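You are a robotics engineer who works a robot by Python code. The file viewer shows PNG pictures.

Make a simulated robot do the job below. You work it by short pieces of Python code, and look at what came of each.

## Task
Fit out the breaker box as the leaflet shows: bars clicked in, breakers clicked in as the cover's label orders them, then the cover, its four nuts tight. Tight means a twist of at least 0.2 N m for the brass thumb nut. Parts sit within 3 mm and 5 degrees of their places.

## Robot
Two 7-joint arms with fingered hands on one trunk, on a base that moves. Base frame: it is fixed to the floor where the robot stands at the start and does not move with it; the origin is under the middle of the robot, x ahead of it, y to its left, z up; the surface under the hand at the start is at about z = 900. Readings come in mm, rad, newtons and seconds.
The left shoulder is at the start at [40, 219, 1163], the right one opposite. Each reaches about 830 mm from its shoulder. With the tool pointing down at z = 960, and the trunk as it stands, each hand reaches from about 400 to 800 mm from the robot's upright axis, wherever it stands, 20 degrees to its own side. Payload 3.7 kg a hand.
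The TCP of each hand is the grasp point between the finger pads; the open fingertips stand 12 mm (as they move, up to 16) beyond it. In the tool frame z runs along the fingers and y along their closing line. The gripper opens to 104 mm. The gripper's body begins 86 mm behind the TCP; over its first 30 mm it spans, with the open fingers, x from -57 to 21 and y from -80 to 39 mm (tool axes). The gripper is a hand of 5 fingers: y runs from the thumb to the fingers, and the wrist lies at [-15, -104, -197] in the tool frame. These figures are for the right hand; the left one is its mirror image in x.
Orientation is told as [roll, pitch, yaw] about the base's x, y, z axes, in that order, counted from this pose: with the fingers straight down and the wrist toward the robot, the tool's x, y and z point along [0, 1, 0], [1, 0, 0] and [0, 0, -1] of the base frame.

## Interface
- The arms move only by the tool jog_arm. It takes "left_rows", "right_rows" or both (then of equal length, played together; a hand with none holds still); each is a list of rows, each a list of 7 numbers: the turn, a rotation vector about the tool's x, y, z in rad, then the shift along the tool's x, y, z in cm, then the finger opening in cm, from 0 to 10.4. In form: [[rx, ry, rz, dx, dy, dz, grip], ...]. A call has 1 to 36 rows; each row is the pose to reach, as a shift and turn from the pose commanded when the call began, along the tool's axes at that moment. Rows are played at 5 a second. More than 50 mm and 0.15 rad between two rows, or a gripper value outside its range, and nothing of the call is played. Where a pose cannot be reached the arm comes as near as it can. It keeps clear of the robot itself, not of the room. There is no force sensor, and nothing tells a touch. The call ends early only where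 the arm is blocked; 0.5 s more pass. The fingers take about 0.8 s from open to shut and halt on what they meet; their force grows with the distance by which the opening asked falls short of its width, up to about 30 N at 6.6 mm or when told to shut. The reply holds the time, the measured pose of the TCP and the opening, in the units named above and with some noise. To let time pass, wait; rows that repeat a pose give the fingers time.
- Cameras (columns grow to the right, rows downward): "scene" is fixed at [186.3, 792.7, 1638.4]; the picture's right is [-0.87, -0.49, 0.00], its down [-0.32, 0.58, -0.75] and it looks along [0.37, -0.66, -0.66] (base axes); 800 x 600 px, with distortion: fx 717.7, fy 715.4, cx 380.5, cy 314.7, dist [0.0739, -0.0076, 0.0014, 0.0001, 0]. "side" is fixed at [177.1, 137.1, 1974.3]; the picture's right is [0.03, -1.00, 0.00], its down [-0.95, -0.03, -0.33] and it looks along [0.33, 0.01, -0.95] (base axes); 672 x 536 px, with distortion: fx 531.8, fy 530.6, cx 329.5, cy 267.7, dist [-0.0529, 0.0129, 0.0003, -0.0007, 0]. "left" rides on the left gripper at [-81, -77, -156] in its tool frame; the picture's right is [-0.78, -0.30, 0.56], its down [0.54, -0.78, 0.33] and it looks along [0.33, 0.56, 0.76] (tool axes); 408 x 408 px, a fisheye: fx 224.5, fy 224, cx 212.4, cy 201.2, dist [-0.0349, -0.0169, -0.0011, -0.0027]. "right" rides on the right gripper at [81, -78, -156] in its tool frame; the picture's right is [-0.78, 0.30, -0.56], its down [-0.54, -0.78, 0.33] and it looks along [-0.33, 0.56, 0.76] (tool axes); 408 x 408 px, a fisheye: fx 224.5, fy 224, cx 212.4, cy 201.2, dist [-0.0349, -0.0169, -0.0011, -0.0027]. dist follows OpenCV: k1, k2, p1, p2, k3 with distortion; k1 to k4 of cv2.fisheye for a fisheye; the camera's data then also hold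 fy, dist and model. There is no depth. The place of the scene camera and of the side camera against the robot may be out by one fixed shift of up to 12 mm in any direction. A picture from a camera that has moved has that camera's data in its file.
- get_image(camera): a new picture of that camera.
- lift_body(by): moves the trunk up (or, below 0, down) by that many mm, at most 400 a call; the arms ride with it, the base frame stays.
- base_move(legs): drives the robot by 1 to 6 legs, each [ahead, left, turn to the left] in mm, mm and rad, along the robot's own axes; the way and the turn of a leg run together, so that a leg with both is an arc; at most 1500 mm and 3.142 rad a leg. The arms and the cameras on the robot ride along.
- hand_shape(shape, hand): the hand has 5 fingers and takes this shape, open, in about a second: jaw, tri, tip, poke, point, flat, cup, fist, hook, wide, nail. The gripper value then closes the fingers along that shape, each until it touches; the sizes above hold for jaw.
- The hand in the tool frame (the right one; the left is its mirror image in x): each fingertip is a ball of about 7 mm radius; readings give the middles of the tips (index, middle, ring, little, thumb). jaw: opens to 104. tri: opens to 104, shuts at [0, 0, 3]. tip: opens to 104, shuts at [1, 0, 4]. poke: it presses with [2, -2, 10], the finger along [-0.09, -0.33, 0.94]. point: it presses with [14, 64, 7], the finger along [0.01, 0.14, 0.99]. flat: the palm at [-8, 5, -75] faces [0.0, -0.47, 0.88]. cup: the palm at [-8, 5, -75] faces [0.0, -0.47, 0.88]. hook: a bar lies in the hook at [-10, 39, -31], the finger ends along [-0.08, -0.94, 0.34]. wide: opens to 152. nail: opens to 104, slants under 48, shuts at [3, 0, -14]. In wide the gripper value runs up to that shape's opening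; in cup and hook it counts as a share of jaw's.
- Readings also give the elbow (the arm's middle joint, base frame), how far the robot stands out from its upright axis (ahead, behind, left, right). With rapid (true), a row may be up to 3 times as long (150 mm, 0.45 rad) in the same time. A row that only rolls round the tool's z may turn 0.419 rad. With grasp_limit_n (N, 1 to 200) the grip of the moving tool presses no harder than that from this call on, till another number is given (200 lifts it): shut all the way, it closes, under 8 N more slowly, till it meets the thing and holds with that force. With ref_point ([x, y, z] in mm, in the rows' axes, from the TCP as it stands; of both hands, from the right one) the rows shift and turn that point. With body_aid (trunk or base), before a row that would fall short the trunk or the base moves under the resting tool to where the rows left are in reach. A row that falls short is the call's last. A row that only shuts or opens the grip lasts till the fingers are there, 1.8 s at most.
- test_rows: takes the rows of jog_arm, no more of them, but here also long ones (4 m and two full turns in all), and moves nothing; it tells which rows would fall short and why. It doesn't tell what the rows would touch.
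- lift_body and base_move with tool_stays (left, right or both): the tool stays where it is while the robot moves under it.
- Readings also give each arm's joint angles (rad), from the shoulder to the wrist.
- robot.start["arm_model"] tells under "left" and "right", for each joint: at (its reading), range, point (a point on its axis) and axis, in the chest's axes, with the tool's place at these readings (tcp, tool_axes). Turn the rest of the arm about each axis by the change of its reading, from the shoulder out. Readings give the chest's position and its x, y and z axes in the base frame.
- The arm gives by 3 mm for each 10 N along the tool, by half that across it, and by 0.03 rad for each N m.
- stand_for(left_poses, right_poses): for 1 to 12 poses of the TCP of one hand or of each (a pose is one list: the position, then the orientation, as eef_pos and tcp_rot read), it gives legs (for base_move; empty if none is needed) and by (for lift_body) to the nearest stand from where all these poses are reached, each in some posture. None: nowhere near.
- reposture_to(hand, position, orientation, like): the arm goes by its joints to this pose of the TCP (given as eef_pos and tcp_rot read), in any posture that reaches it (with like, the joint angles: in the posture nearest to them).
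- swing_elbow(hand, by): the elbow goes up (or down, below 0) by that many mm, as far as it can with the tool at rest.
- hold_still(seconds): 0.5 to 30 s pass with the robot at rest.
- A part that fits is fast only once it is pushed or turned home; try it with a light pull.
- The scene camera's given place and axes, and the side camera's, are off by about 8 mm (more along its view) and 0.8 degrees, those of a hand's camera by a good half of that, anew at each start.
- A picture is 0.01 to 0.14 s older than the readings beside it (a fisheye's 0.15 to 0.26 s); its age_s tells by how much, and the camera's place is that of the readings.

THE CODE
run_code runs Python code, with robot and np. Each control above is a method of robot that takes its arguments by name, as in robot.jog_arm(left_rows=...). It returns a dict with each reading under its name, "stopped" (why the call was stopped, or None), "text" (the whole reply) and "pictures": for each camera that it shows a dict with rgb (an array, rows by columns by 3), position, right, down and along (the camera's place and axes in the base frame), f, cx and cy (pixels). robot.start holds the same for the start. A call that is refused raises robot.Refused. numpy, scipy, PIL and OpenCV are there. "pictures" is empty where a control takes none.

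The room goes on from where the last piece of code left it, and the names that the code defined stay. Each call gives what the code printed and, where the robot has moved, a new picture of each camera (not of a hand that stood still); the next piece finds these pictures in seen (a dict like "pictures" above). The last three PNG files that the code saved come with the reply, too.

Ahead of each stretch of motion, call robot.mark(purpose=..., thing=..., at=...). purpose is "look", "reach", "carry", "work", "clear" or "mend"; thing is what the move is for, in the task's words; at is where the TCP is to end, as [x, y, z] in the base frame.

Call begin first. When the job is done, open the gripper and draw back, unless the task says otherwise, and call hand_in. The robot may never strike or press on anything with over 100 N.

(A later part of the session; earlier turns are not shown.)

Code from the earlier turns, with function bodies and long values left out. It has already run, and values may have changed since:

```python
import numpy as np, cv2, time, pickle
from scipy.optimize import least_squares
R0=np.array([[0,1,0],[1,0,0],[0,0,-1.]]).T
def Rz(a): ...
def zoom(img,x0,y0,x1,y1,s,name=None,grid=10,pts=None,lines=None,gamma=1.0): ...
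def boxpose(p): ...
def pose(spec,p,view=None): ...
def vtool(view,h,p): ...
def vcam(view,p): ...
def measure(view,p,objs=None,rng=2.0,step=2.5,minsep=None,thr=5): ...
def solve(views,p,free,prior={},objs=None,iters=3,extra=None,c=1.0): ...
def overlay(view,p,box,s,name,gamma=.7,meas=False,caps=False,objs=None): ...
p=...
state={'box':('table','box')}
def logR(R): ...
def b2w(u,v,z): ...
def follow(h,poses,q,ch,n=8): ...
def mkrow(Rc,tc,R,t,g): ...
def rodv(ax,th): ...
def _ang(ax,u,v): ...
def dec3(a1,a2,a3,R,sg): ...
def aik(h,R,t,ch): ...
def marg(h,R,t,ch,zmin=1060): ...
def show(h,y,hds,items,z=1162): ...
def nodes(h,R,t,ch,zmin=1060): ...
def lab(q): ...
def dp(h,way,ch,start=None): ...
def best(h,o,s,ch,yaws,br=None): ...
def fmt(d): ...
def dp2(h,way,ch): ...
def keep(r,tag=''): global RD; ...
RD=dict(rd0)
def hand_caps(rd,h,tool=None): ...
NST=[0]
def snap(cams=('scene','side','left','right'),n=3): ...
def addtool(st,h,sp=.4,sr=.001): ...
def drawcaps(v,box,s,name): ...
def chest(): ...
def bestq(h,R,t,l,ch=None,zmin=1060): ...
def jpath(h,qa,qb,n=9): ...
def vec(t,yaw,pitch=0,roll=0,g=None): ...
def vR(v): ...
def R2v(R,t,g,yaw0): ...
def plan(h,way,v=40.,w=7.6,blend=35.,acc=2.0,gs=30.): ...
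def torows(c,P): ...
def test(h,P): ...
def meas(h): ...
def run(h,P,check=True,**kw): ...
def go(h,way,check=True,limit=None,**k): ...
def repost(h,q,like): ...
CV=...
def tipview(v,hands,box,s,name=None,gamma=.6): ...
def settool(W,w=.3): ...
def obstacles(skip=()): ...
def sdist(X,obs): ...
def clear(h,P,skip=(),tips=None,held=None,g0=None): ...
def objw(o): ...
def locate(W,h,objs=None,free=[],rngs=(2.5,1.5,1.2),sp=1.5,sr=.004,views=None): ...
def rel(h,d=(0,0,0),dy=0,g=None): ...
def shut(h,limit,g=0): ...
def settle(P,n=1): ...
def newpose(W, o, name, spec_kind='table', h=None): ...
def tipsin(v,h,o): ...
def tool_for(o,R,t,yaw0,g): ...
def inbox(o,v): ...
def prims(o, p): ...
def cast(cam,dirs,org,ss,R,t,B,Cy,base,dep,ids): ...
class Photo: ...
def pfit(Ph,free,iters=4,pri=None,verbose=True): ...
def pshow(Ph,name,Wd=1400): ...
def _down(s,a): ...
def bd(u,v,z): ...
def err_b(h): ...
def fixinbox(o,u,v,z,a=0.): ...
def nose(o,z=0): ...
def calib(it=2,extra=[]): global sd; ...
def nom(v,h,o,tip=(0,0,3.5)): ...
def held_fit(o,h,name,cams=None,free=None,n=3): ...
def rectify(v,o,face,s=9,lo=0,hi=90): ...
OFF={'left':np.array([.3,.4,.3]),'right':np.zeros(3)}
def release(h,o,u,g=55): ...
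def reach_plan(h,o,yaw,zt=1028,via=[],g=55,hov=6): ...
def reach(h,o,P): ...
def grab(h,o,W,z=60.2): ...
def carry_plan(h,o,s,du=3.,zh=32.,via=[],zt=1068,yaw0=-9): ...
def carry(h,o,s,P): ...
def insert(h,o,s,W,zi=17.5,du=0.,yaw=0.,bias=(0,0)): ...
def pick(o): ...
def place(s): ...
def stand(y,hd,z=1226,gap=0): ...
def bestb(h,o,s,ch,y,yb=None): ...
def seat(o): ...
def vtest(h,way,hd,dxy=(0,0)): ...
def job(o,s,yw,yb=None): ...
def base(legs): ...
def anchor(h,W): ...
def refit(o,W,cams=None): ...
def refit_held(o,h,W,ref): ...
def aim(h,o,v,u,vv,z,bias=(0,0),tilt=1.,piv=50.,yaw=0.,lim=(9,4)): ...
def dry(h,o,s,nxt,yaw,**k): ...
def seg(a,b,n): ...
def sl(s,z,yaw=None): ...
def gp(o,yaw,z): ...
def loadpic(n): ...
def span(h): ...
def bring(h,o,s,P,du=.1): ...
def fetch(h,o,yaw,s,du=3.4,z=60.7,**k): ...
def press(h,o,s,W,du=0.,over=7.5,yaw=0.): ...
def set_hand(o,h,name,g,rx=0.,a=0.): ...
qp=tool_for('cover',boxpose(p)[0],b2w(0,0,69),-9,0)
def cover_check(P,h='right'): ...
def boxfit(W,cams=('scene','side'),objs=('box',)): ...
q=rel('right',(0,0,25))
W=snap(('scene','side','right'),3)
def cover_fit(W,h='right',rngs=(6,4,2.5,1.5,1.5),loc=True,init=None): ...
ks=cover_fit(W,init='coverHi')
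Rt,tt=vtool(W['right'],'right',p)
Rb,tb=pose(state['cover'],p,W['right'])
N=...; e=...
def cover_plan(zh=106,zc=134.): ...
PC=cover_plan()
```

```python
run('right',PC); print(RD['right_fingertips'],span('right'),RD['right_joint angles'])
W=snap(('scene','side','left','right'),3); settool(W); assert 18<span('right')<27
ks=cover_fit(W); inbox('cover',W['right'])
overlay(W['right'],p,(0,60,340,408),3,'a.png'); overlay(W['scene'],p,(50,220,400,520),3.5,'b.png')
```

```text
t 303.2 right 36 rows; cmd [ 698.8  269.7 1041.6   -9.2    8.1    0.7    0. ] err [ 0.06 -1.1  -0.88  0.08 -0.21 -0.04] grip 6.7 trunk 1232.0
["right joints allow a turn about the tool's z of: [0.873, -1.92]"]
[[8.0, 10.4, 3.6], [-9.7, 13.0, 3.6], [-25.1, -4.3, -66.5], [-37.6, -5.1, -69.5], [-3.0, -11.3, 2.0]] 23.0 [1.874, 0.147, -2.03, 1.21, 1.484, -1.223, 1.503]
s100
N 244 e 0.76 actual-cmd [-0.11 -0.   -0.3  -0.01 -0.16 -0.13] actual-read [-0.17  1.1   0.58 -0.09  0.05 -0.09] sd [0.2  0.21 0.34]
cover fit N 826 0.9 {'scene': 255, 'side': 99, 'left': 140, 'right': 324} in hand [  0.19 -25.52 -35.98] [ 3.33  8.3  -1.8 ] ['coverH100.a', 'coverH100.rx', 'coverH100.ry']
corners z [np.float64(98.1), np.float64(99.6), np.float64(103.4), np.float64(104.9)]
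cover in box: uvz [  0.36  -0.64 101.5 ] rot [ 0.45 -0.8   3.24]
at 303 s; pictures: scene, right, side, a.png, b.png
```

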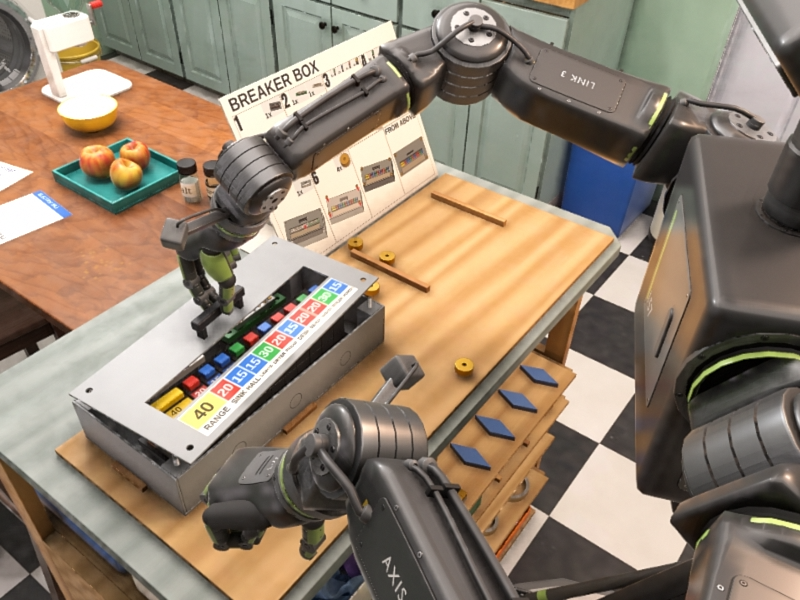

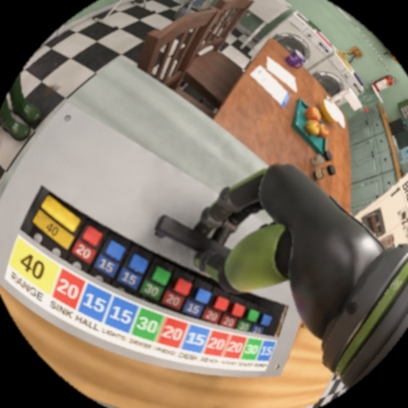

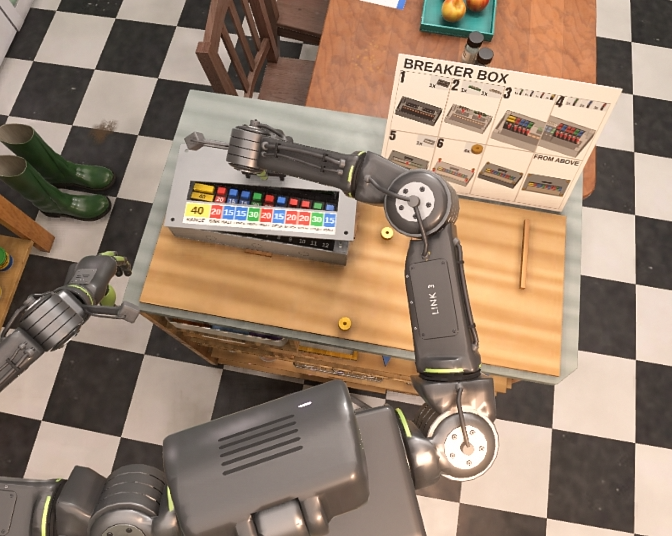

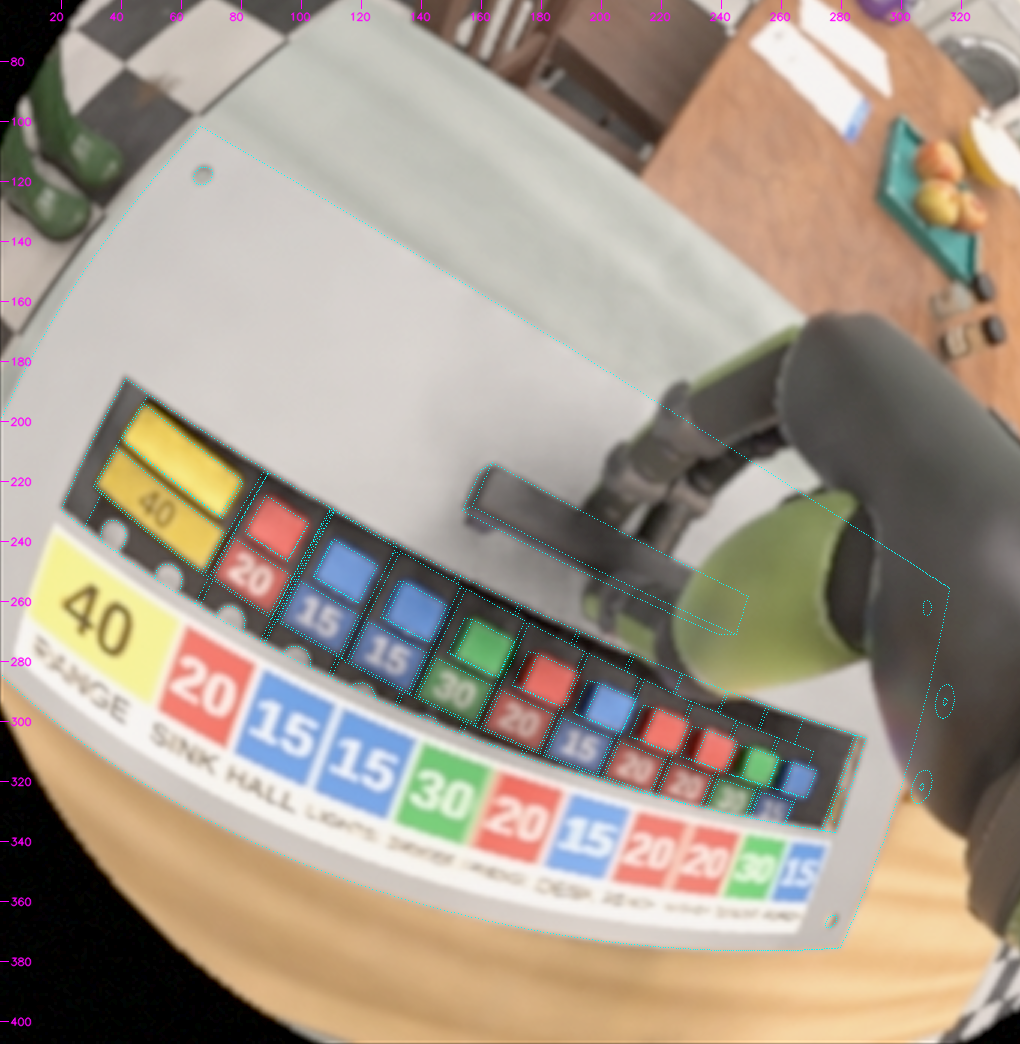

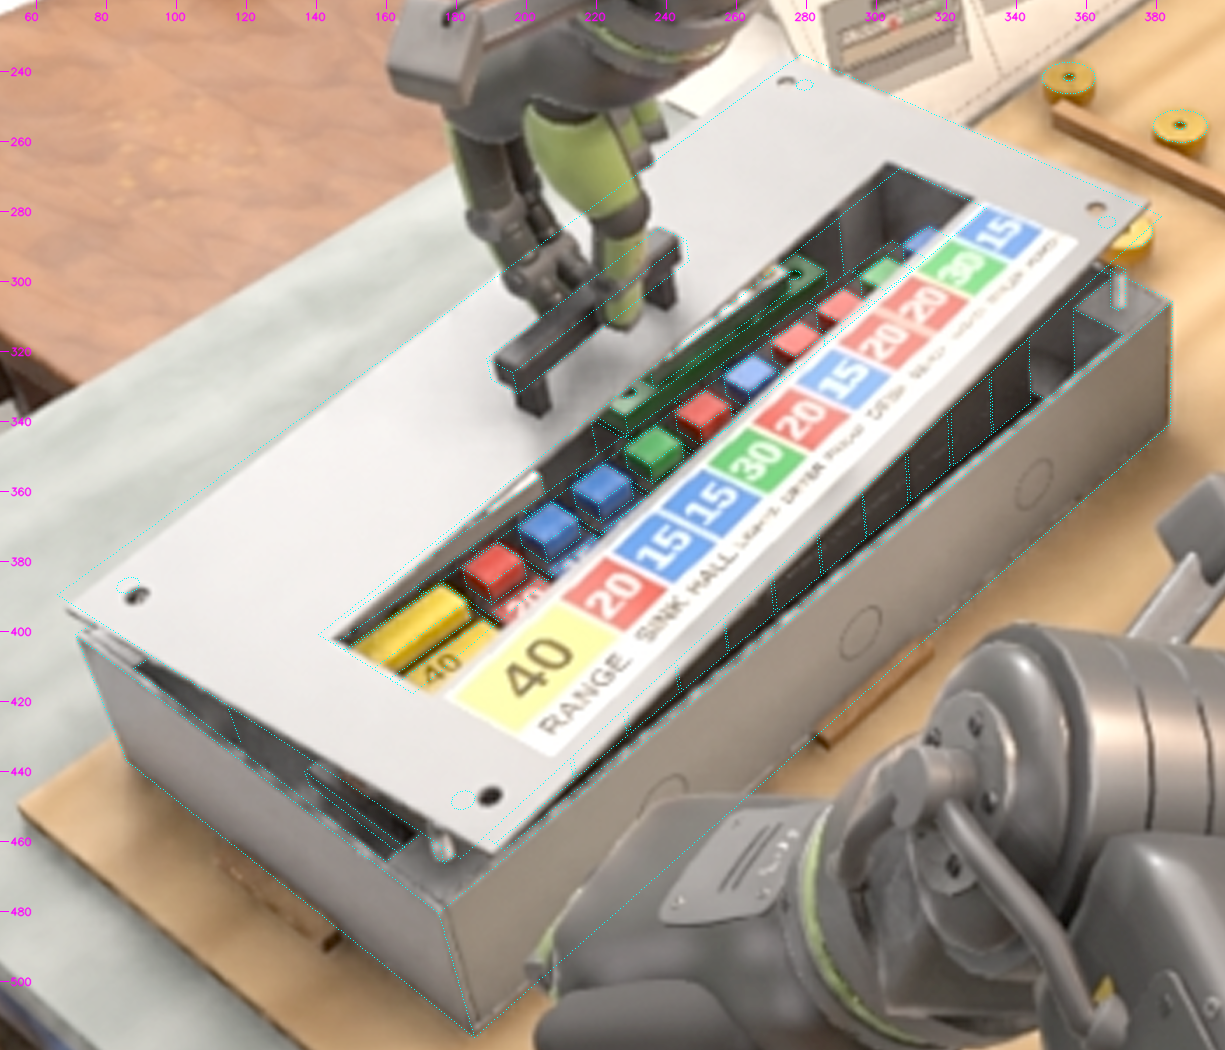

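```python
def holes(R,t): return {(a,b):t+R@[a*p['su'],b*p['sv'],p['CT']] for a in(-1,1) for b in(-1,1)}
obs={'scene':{(-1,1):(88.8,389.7),(-1,-1):(189.5,447.2),(1,1):(274.3,243.0),(1,-1):(363.0,279.0)},'right':{(-1,1):(67.5,118),(1,-1):(277.5,366)}}
def f(x):
    for k,v in zip(ks,x): p[k]=v
    H=holes(*pose(state['cover'],p,W['right'])); return np.concatenate([vcam(W[c],p).proj(H[k])-u for c in obs for k,u in obs[c].items()])
r=least_squares(f,[p[k] for k in ks],x_scale=[1,1,1,.01,.01,.01]); print(f(r.x).round(1)); inbox('cover',W['right'])
ks=cover_fit(W,rngs=(2.5,2,1.5,1.5)); inbox('cover',W['right'])
Rt,tt=vtool(W['right'],'right',p); Rb,tb=pose(state['cover'],p,W['right']); print([ (Rb.T@(tt+Rt@np.array(t)-tb)).round(1) for t in np.array(RD['right_fingertips'])[[0,1,4]]])
overlay(W['right'],p,(0,60,340,408),3,'a.png'); overlay(W['scene'],p,(50,220,400,520),3.5,'b.png'); overlay(W['side'],p,(150,130,380,280),5,'c.png')
```

```text
[-0.7 -1.6 -2.7  0.3  2.1 -0.6  1.1  1.3 -2.1  2.6  2.1 -3.1]
cover in box: uvz [  2.38   0.93 100.95] rot [ 0.72 -0.91  4.72]
N 240 e 0.70 actual-cmd [-0.05 -0.05 -0.32 -0.03 -0.06 -0.1 ] actual-read [-0.11  1.05  0.56 -0.11  0.15 -0.06] sd [0.2  0.2  0.29]
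cover fit N 738 0.97 {'scene': 336, 'side': 96, 'left': 124, 'right': 170} in hand [  1.53 -24.97 -35.76] [ 5.8   8.42 -1.98] ['coverH100.a', 'coverH100.rx', 'coverH100.ry']
corners z [np.float64(98.8), np.float64(100.5), np.float64(102.8), np.float64(104.5)]
cover in box: uvz [  1.72  -0.05 101.66] rot [ 0.52 -0.6   5.67]
[array([-4.9, 40.5, 26.7]), array([13. , 41.2, 26. ]), array([ 4. , 18.2, 31.3])]
at 303 s; pictures: a.png, b.png, c.png
```

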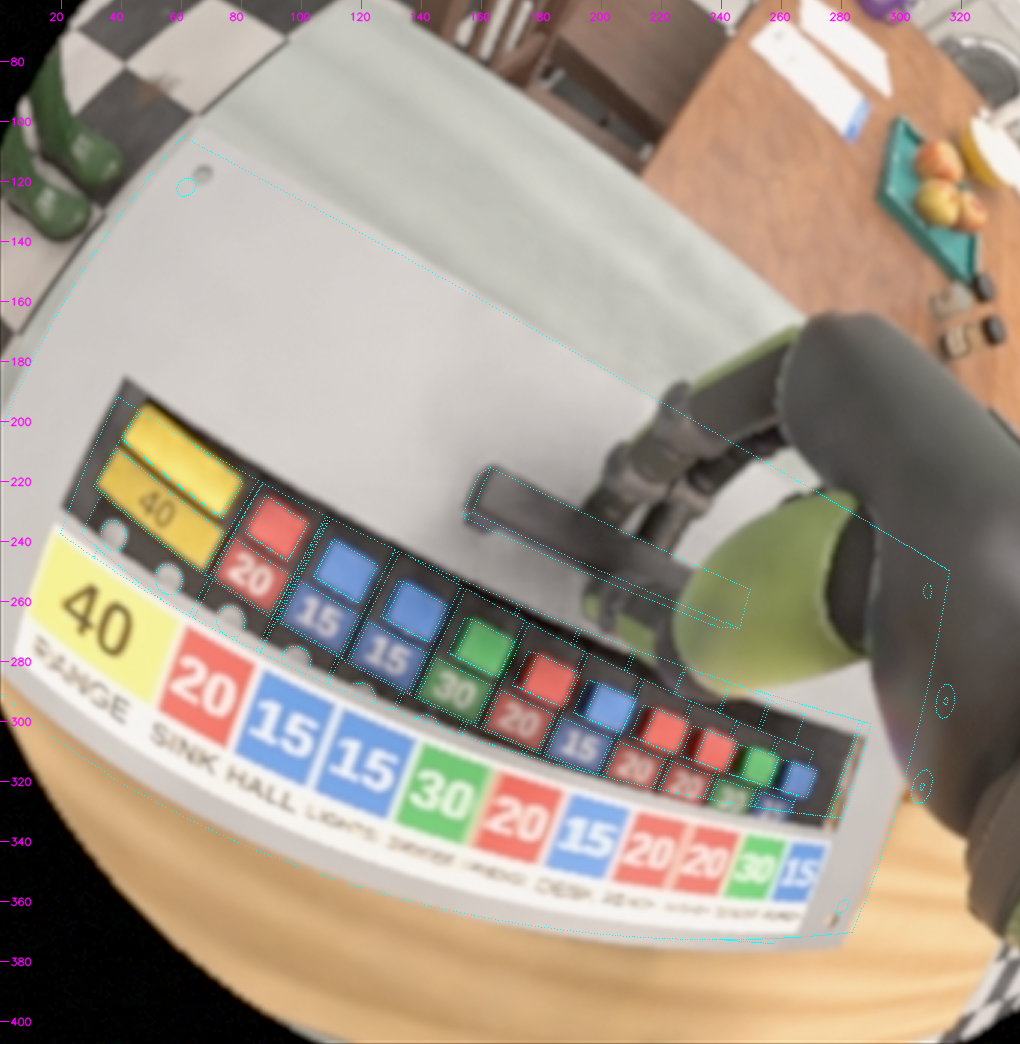

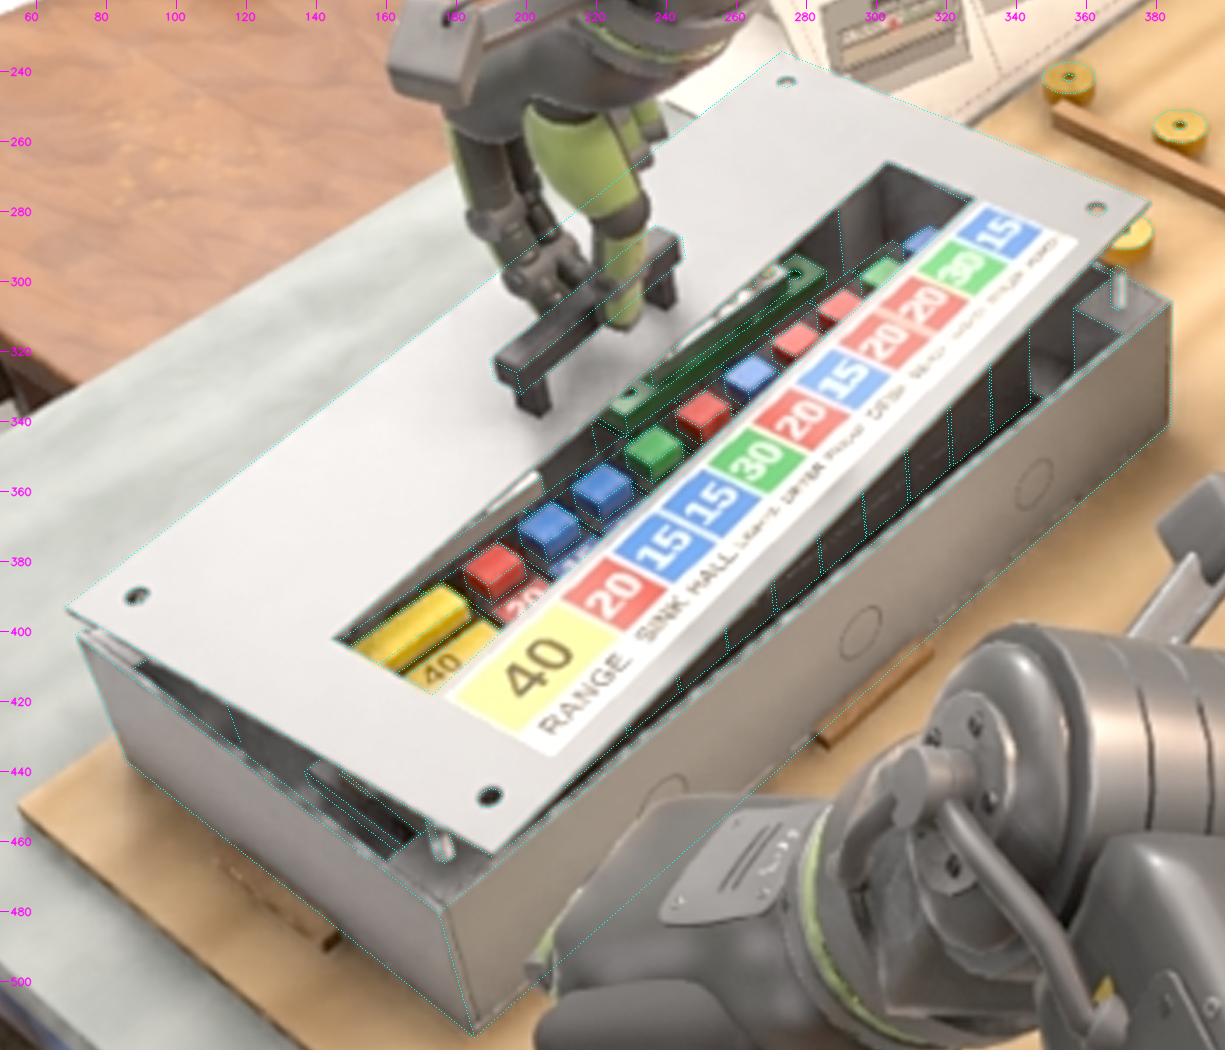

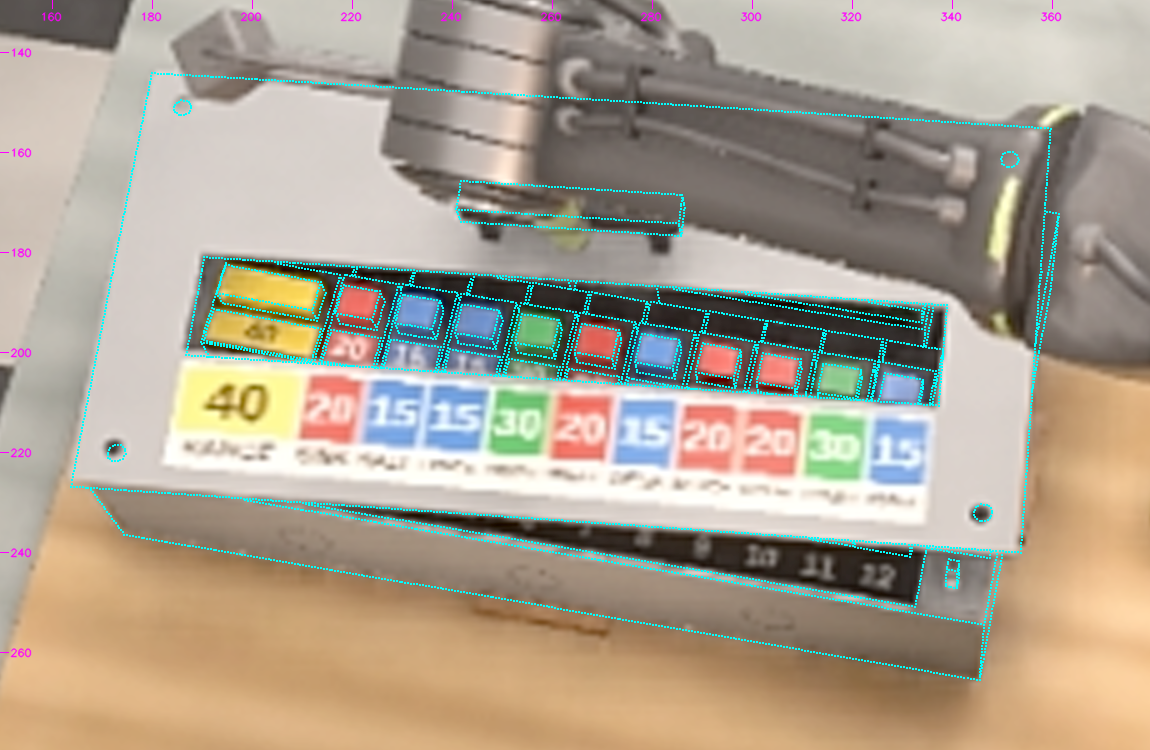

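```python
Wold=W
W=snap(('scene','side','left','right'),3); settool(W)
print([seen[c].get('age_s') for c in seen])
ks=cover_fit(W,rngs=(3,2.5,2,1.5,1.5)); inbox('cover',W['right'])
Rt,tt=vtool(W['right'],'right',p); Rb,tb=pose(state['cover'],p,W['right']); print([ (Rb.T@(tt+Rt@np.array(t)-tb)).round(1) for t in np.array(RD['right_fingertips'])[[0,1,4]]])
overlay(W['right'],p,(0,60,340,408),3,'a.png'); overlay(W['scene'],p,(170,250,280,350),9,'b.png',objs=['cover'])
```

```text
s101
[0.109, 0.186, 0.195, 0.129]
N 236 e 0.68 actual-cmd [-0.03 -0.19 -0.25 -0.05 -0.04 -0.06] actual-read [-0.09  0.91  0.63 -0.14  0.16 -0.03] sd [0.19 0.2  0.29]
cover fit N 734 0.93 {'scene': 338, 'side': 95, 'left': 127, 'right': 162} in hand [  0.98 -25.94 -35.1 ] [ 5.91  8.36 -1.94] ['coverH101.a', 'coverH101.rx', 'coverH101.ry']
corners z [np.float64(100.1), np.float64(101.6), np.float64(103.5), np.float64(105.0)]
cover in box: uvz [  1.27  -0.88 102.54] rot [ 0.46 -0.52  5.75]
[array([-4.2, 41.3, 25.9]), array([13.6, 42. , 25.2]), array([ 4.6, 19. , 30.5])]
at 303 s; pictures: a.png, b.png
```

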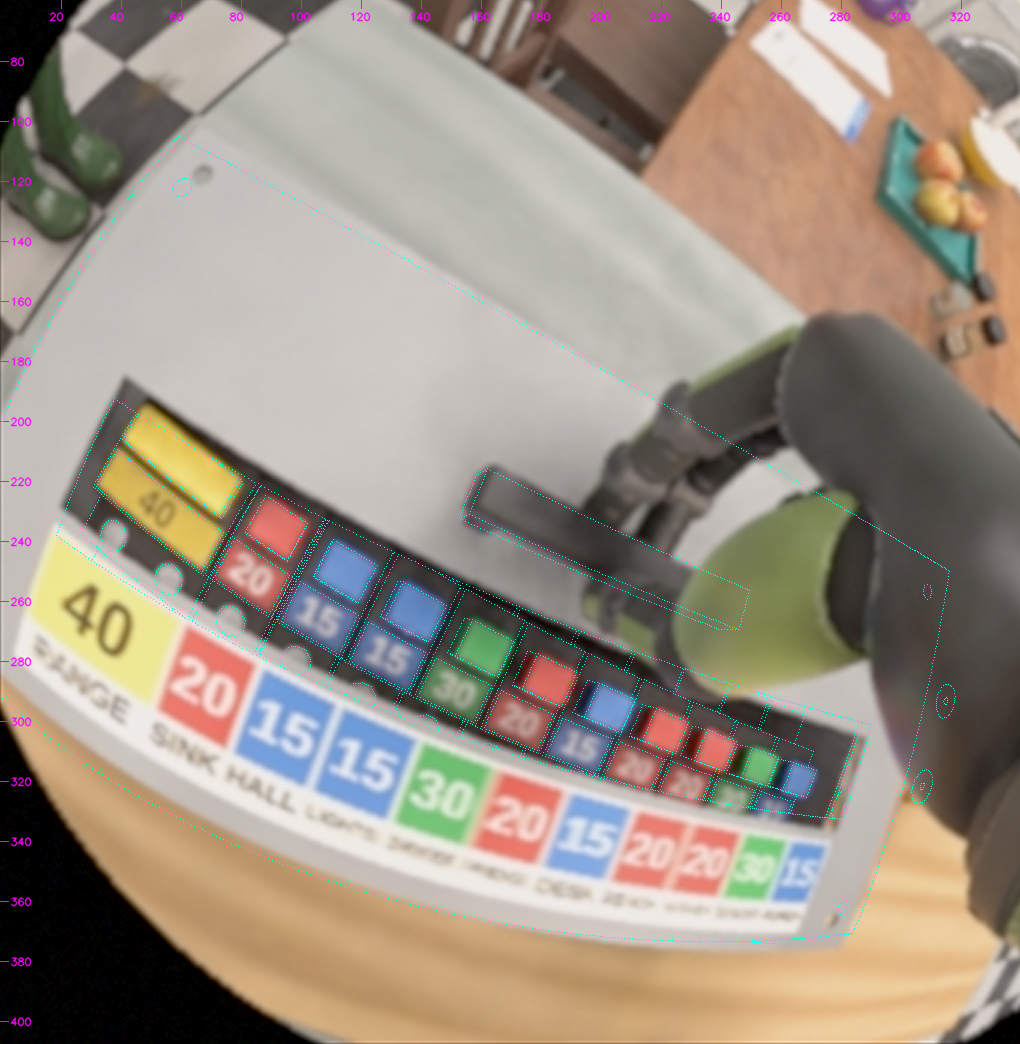

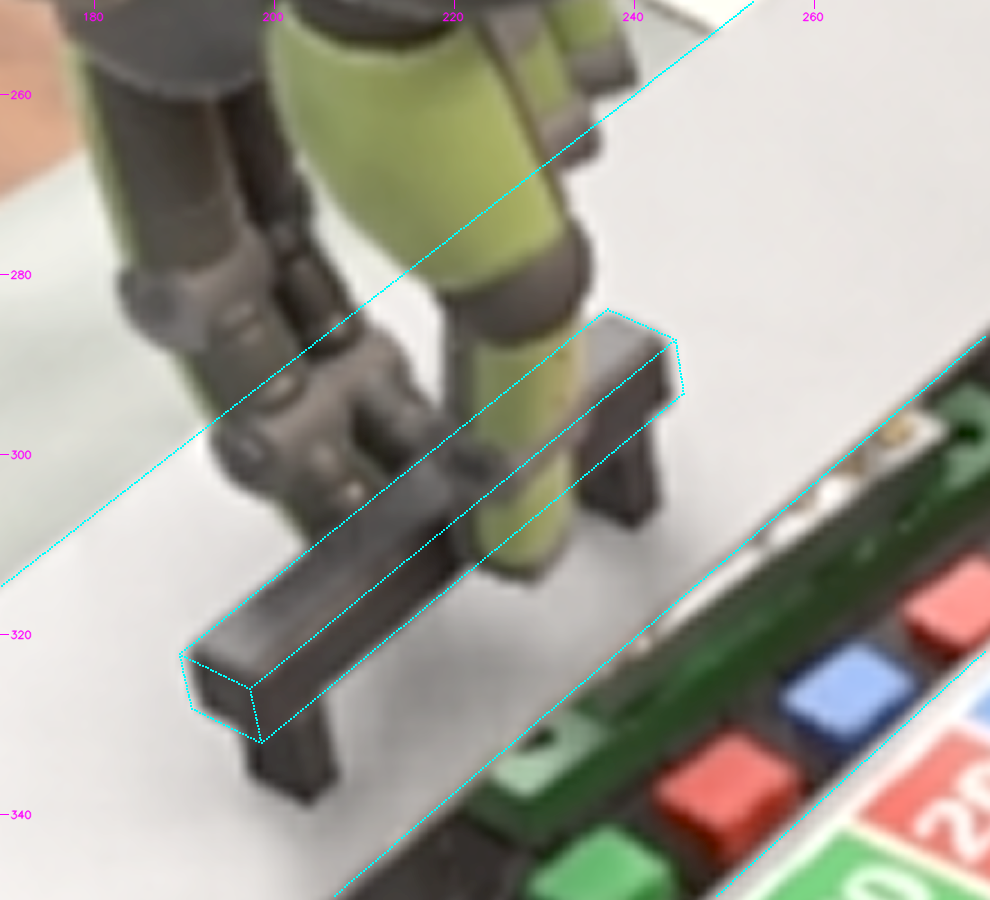

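```python
q=rel('right',(0,0,-7),dy=-2.5)
run('right',settle(plan('right',[q],v=2.2,w=1),5),check=False); print(RD['right_fingertips'],span('right'))
def cover_world(W,cams,init,rngs=(5,3,2,1.5,1.5),name='coverW'):
    # pose of the cover in the box frame from the given cameras
    best=None; sts=[W[c]['state']['cover'] for c in cams]
    for c in cams: W[c]['state']['cover']=('box',name)
    kk=[name+'.'+k for k in('x','y','z','a','rx','ry')]; vs=[W[c] for c in cams]
    for x0 in init:
        for k,v in zip(kk,np.r_[x0[:3],np.radians(x0[3:])]): p[k]=v
        for r in rngs:
            for v in vs: measure(v,p,objs=['cover'],rng=r)
            sd,N,e=solve(vs,p,kk,objs=['cover'],iters=3,c=2. if r>2 else 1.)
        x=np.array([p[k] for k in kk]); x[3:]=np.degrees(x[3:])
        if best is None or N*(1.5-e)>best[0]: best=(N*(1.5-e),x,N,e)
    x=best[1]
    for k,v in zip(kk,np.r_[x[:3],np.radians(x[3:])]): p[k]=v
    print(cams,'N',best[2],'e %.2f'%best[3],'uvz',x[:3].round(2),'yaw rx ry',x[3:].round(2)); return x
W=snap(('scene','side','left','right'),3); settool(W); locate(W,'right',objs=[k for k in state if k!='cover'])
x=cover_world(W,('scene','side'),[[1,0,95,a,.5,-.5] for a in(-4,-2,0,2,4)]); overlay(W['scene'],p,(50,220,400,520),3.5,'b.png')
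x2=cover_world(W,('right',),[np.r_[x[:3],x[3]+a,x[4:]] for a in(-2,0,2)]); overlay(W['right'],p,(0,60,340,408),3,'a.png')
```

```text
t 305.9 right 11 rows; cmd [ 698.8  269.7 1034.6  -11.7    8.1    0.7    0. ] err [ 0.36 -0.4  -0.88  0.01  0.08 -0.15] grip 6.6 trunk 1232.0
["right joints allow a turn about the tool's z of: [0.698, -1.92]"]
[[8.9, 8.3, 3.0], [-9.7, 13.0, 3.6], [-25.1, -4.3, -66.5], [-37.6, -5.1, -69.5], [-5.7, -10.6, 1.8]] 21.25
s102
N 227 e 0.64 actual-cmd [-0.19 -0.08 -0.36 -0.2   0.32 -0.12] actual-read [-0.54  0.32  0.53 -0.21  0.25  0.03] sd [0.17 0.17 0.29]
('scene', 'side') N 275 e 1.16 uvz [ 2.66 -2.36 94.92] yaw rx ry [ 0.82 -1.32 -0.65]
('right',) N 172 e 0.86 uvz [ 1.83 -2.87 90.33] yaw rx ry [-1.08 -0.21  1.27]
at 306 s; pictures: scene, right, side, b.png, a.png
```

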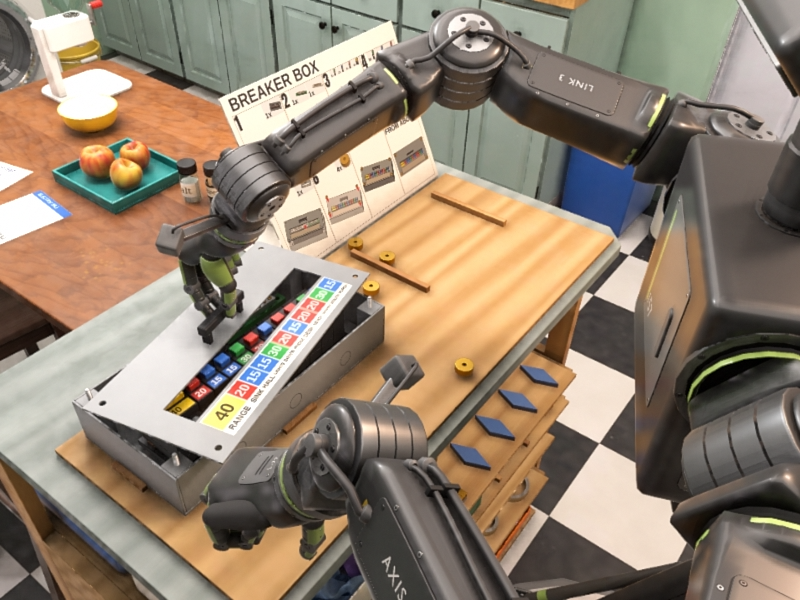

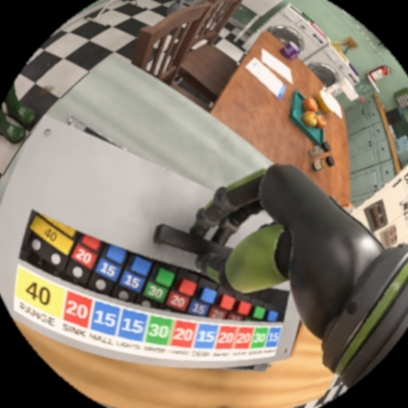

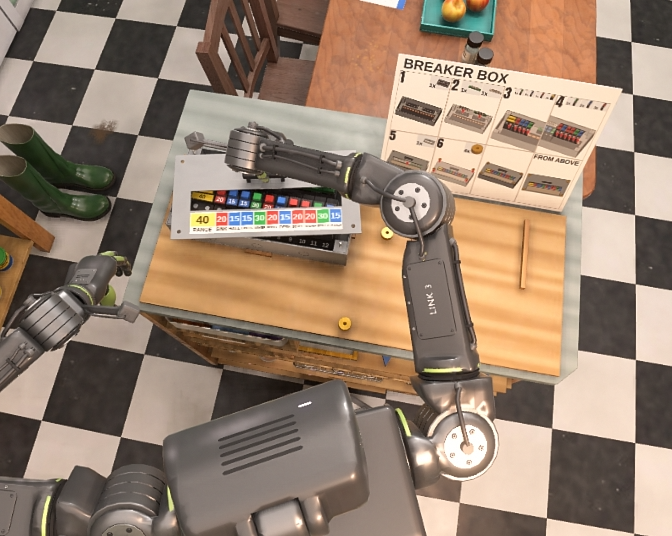

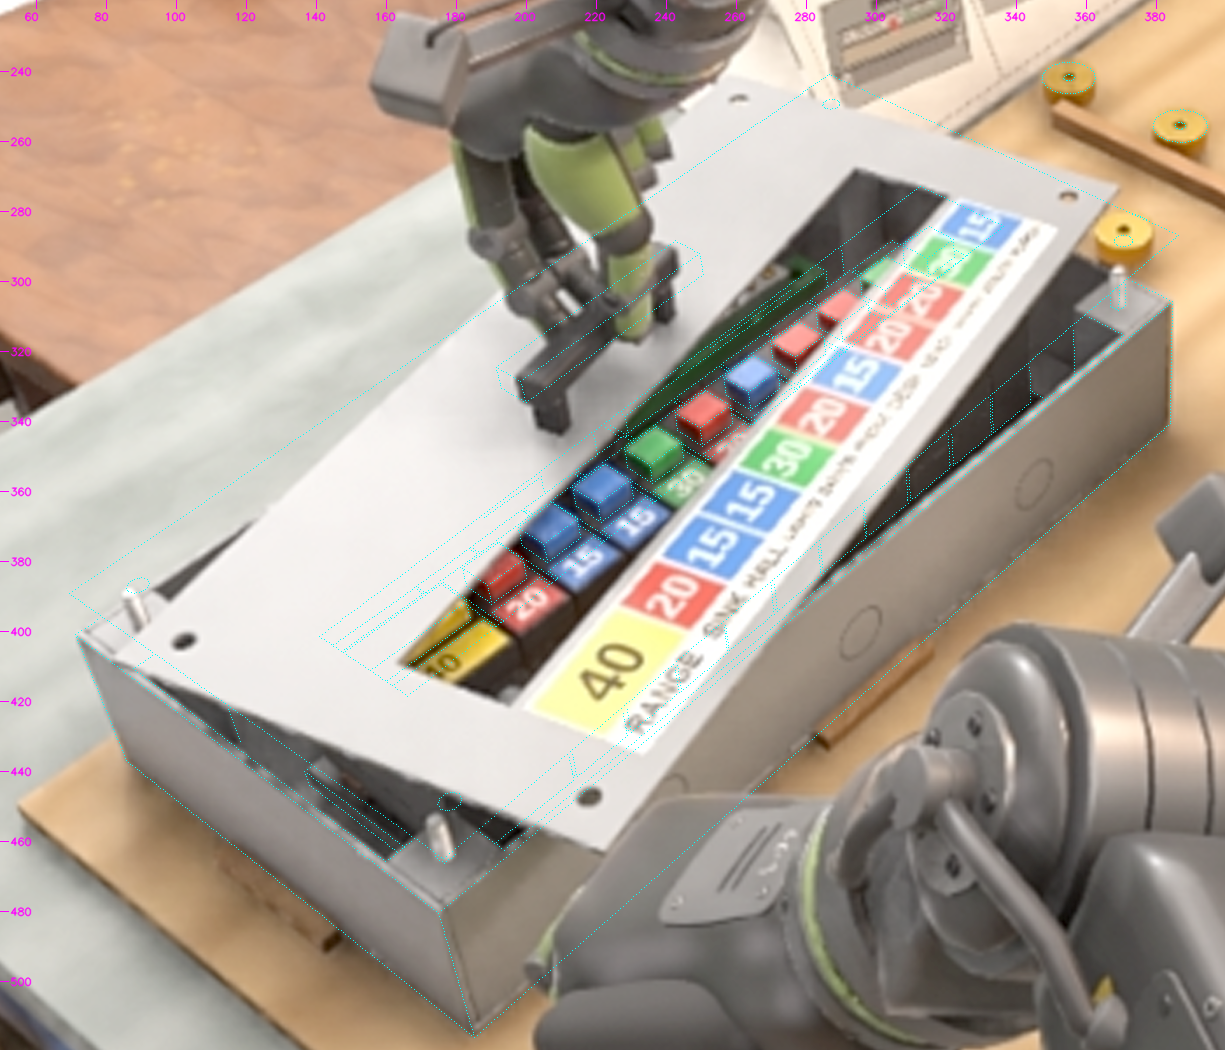

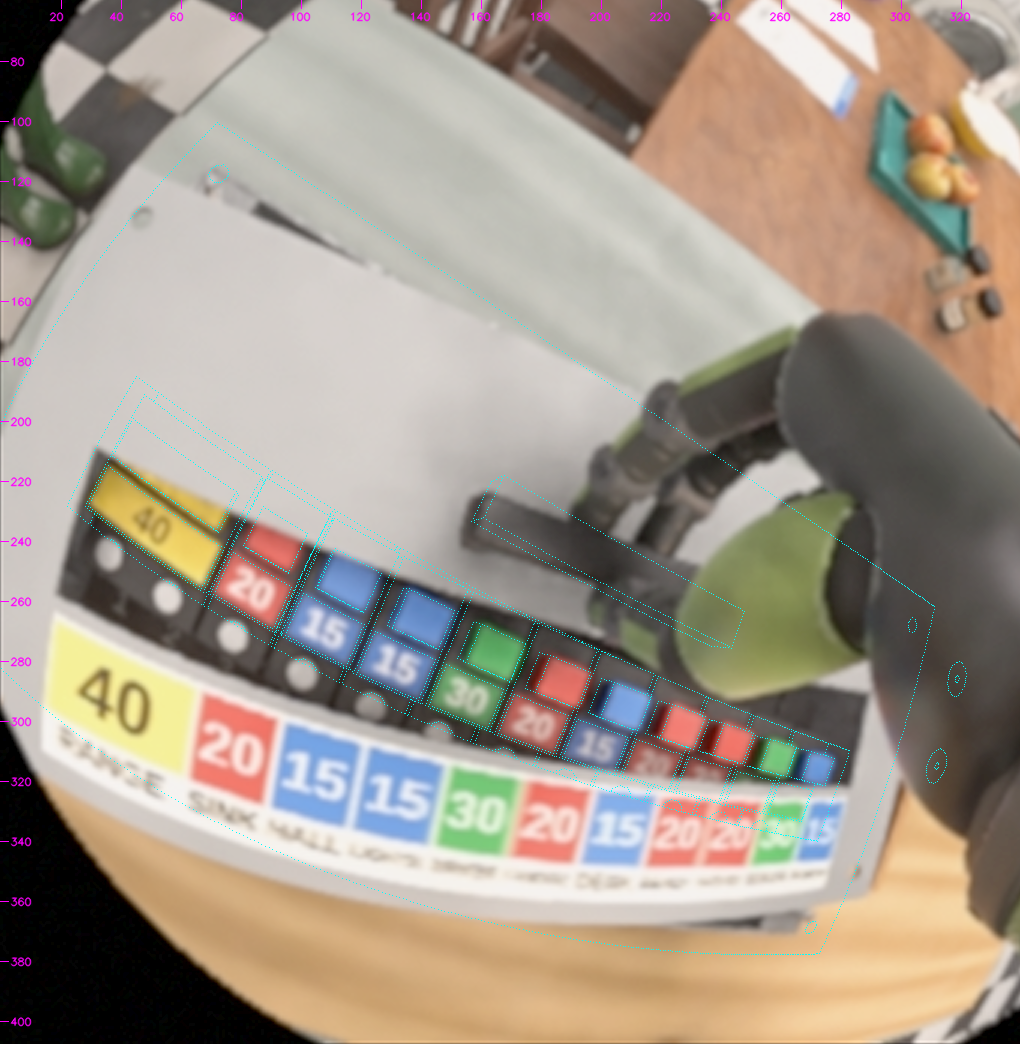

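```python
def from_holes(W,obs,name='coverW',x0=(0,0,95,0,0,0)):
    kk=[name+'.'+k for k in('x','y','z','a','rx','ry')]
    def f(x):
        for k,v in zip(kk,np.r_[x[:3],np.radians(x[3:])]): p[k]=v
        H=holes(*pose(('box',name),p)); return np.concatenate([vcam(W[c],p).proj(H[k])-u for c in obs for k,u in obs[c].items()])
    r=least_squares(f,x0); print('holes',r.x.round(2),f(r.x).round(1)); return r.x
x=from_holes(W,{'scene':{(-1,1):(102.3,402.7),(-1,-1):(218,447.2),(1,1):(260.6,247.7),(1,-1):(355,275.5)}})
x=cover_world(W,('scene','side'),[x],rngs=(3,2,1.5,1.5)); overlay(W['scene'],p,(170,250,280,350),9,'b.png',objs=['cover'])
x2=cover_world(W,('right',),[x],rngs=(3,2,1.5,1.5))
x=cover_world(W,('scene','side','right'),[x],rngs=(3,2,1.5,1.5)); overlay(W['right'],p,(130,170,280,300),7,'a.png',objs=['cover'])
def cover_report(W,name='coverW'):
    Rt,tt=vtool(W['right'],'right',p); Rb,tb=pose(('box',name),p); print('tips on cover',[ (Rb.T@(tt+Rt@np.array(t)-tb)).round(1) for t in np.array(RD['right_fingertips'])[[0,1,4]]])
    print('corners z',[round(float((tb+Rb@[a*190,b*95,0])[2]-p['z0']),1) for a in(-1,1) for b in(-1,1)])
    Rh=Rt@R0.T@Rz(-np.pi/2); R=Rh.T@Rb; t=Rh.T@(tb-tt); a=np.arctan2(R[1,0]-R[0,1],R[0,0]+R[1,1]); w=logR(Rz(-a)@R); n='coverH%d'%NST[0]
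    p.update({n+'.x':t[0],n+'.y':t[1],n+'.z':t[2],n+'.a':a,n+'.rx':w[0],n+'.ry':w[1]}); state['cover']=('hand',n,'right'); print('in hand',t.round(2),np.degrees([a,*w[:2]]).round(2))
    for v in W.values(): v['state']['cover']=state['cover']
    Rx_,tx=boxpose(p); print('hole offsets',{k:(Rx_.T@(h-tx)-[k[0]*p['su'],k[1]*p['sv'],2]).round(1).tolist() for k,h in holes(Rb,tb).items()})
cover_report(W)
```

```text
holes [ 7.12 -0.67 93.75 13.65  0.1   1.05] [-0.  -0.1  0.   0.1  0.   0.1 -0.  -0.1]
('scene', 'side') N 385 e 0.78 uvz [ 6.13 -2.21 94.98] yaw rx ry [13.64  0.13  1.25]
('right',) N 135 e 1.07 uvz [ 6.39 -1.77 95.97] yaw rx ry [13.66  0.89  1.02]
('scene', 'side', 'right') N 511 e 0.84 uvz [ 6.2  -2.12 94.87] yaw rx ry [13.65  0.16  1.24]
tips on cover [array([-4.9, 42.1, 27.4]), array([14.3, 41.2, 26.4]), array([ 3.8, 20.2, 31.5])]
corners z [98.7, 99.2, 90.5, 91.0]
in hand [  7.42 -26.38 -35.87] [16.57  8.04 -1.67]
hole offsets {(-1, -1): [29.9, -40.9, 98.4], (-1, 1): [-7.5, -45.4, 98.8], (1, -1): [20.0, 41.1, 90.9], (1, 1): [-17.4, 36.7, 91.3]}
at 306 s; pictures: b.png, a.png
```

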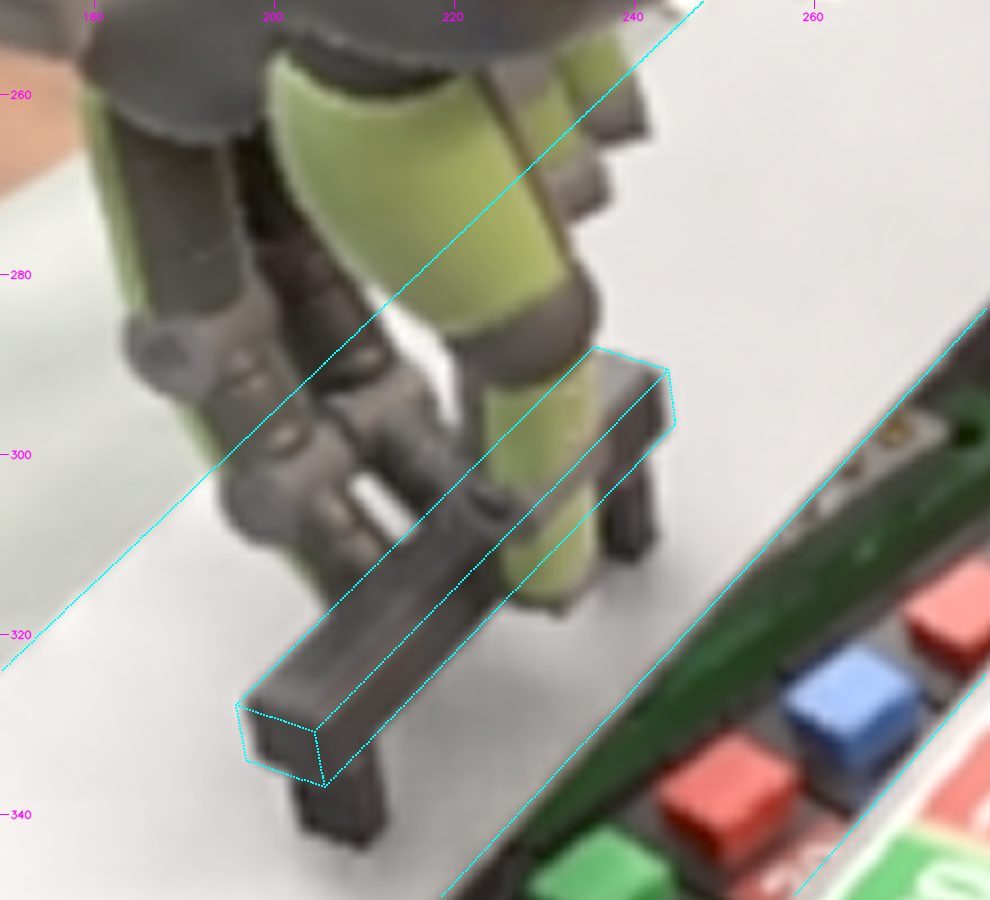

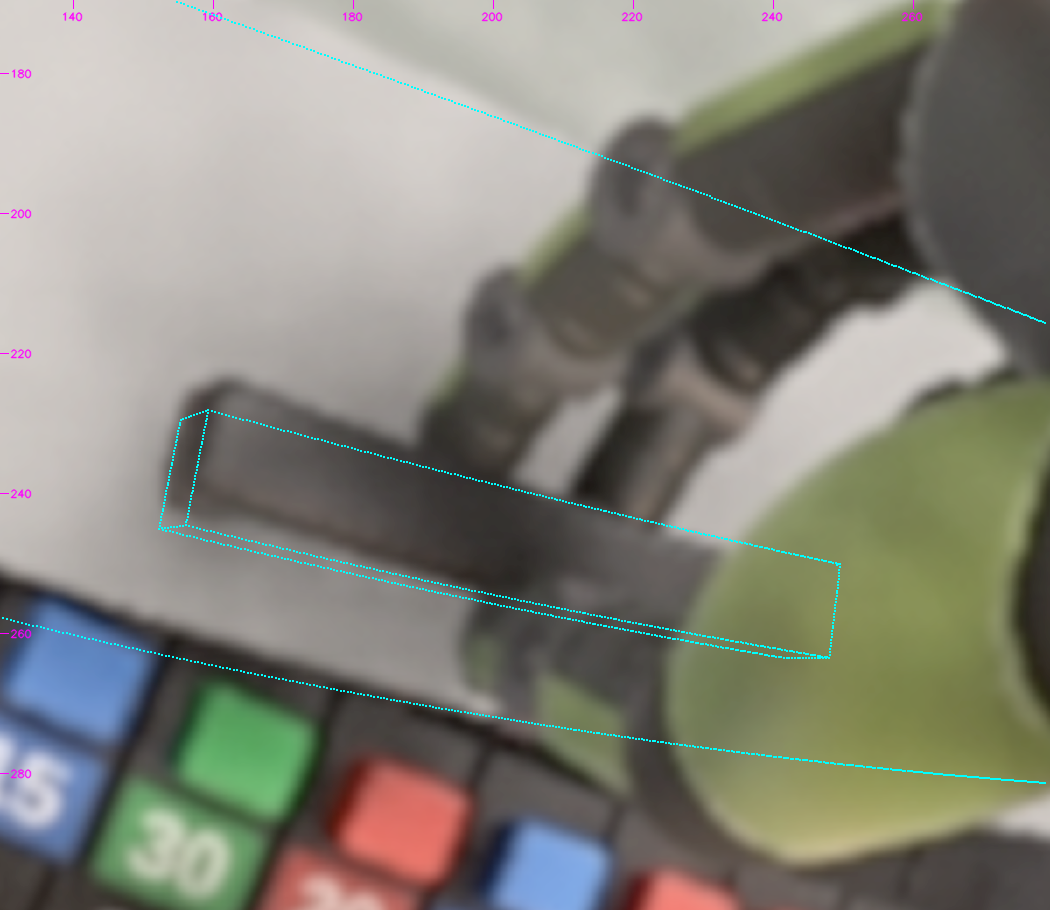

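```python
print({c:seen[c].get('age_s') for c in seen},{c:W[c]['c0'].p.get('age_s') for c in W})
def per_cam(W,x,span_=range(-8,9,1),cams=('scene','side','left','right')):
    out={}
    for c in cams:
        st=W[c]['state']['cover']; W[c]['state']['cover']=('box','coverW'); kk=['coverW.'+k for k in('x','y','z','a','rx','ry')]; best=None
        for da in span_:
            a=np.radians(x[3]+da); t=np.array(x[:2])+(Rz(np.radians(x[3]))@[0,30,0])[:2]-(Rz(a)@[0,30,0])[:2]
            x0=np.r_[t,x[2],a,np.radians(x[4:])]; pr={k:(v,s) for k,v,s in zip(kk,x0,[1.5,1.5,1.,.1,.01,.01])}
            for k,v in zip(kk,x0): p[k]=v
            for r in(3,2,1.5):
                measure(W[c],p,objs=['cover'],rng=r); sd,N,e=solve([W[c]],p,kk,pr,objs=['cover'],iters=2)
            y=np.array([p[k] for k in kk]); y[3:]=np.degrees(y[3:])
            if best is None or N*(1.3-e)>best[0]: best=(N*(1.3-e),y,N,e)
        W[c]['state']['cover']=st; print(c,W[c]['c0'].p.get('age_s'),best[2],round(best[3],2),best[1].round(2)); out[c]=best[1]
    return out
o1=per_cam(W,x,range(-6,3,1))
o0=per_cam(Wold,np.array([1.5,0,101.6,5.7,.5,-.6]),range(-4,2,1))
```

```text
{'scene': 0.107, 'right': 0.185, 'left': 0.194, 'side': 0.128} {'scene': 0.107, 'side': 0.128, 'left': 0.194, 'right': 0.185}
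scene 0.107 300 0.51 [ 5.97 -2.38 95.19 13.71  0.14  1.29]
side 0.128 91 0.44 [ 6.16 -1.96 94.74 12.6   0.47  1.32]
left 0.194 141 0.66 [ 3.04 -3.5  95.29  8.23  1.35  1.21]
right 0.185 257 0.46 [ 3.03 -1.52 94.02  8.62  0.47  1.27]
scene 0.109 346 0.62 [  1.27  -0.89 102.62   5.9    0.52  -0.49]
side 0.129 104 0.51 [  1.33  -0.38 101.79   5.06   0.24  -0.62]
left 0.195 156 0.65 [ -0.55  -0.51 101.21   2.89   0.99  -0.82]
right 0.186 329 0.36 [  0.03  -0.51 101.61   3.18   0.1   -0.78]
at 306 s; pictures: none, as the robot has not moved
```

```python
robot.mark(purpose='mend',thing='cover: swings in the pinch, rest it on the studs',at=[float(x) for x in (CV['right'][:3]+[0,0,-8]).round()])
run('right',[rel('right',(0,0,d)) for d in(-3,-5,-6.5,-7.5,-8,-8,-8,-8)],check=False); print(RD['right_fingertips'],span('right'))
W=snap(('scene','side','left','right'),3); settool(W); locate(W,'right',objs=[k for k in state if k!='cover'])
zoom(W['scene']['rgb'],50,220,400,520,3.5,'a.png',grid=20); zoom(W['right']['rgb'],0,60,340,408,3,'b.png',grid=20)
```

```text
t 307.9 right 8 rows; cmd [ 698.8  269.7 1026.6  -11.7    8.1    0.7    0. ] err [-0.84  1.3   0.32  0.35  0.25 -0.15] grip 9.0 trunk 1231.7
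["right joints allow a turn about the tool's z of: [0.698, -1.92]"]
[[0.8, 8.6, 2.8], [-14.7, 10.5, 2.7], [-25.1, -4.3, -66.5], [-37.6, -5.1, -69.5], [-5.4, -13.6, 2.6]] 23.15
s103
N 191 e 0.61 actual-cmd [-1.18  1.75  2.6   0.26  0.16  0.11] actual-read [-0.34  0.46  2.28 -0.09 -0.09  0.26] sd [0.13 0.18 0.25]
at 308 s; pictures: scene, right, side, a.png, b.png
```

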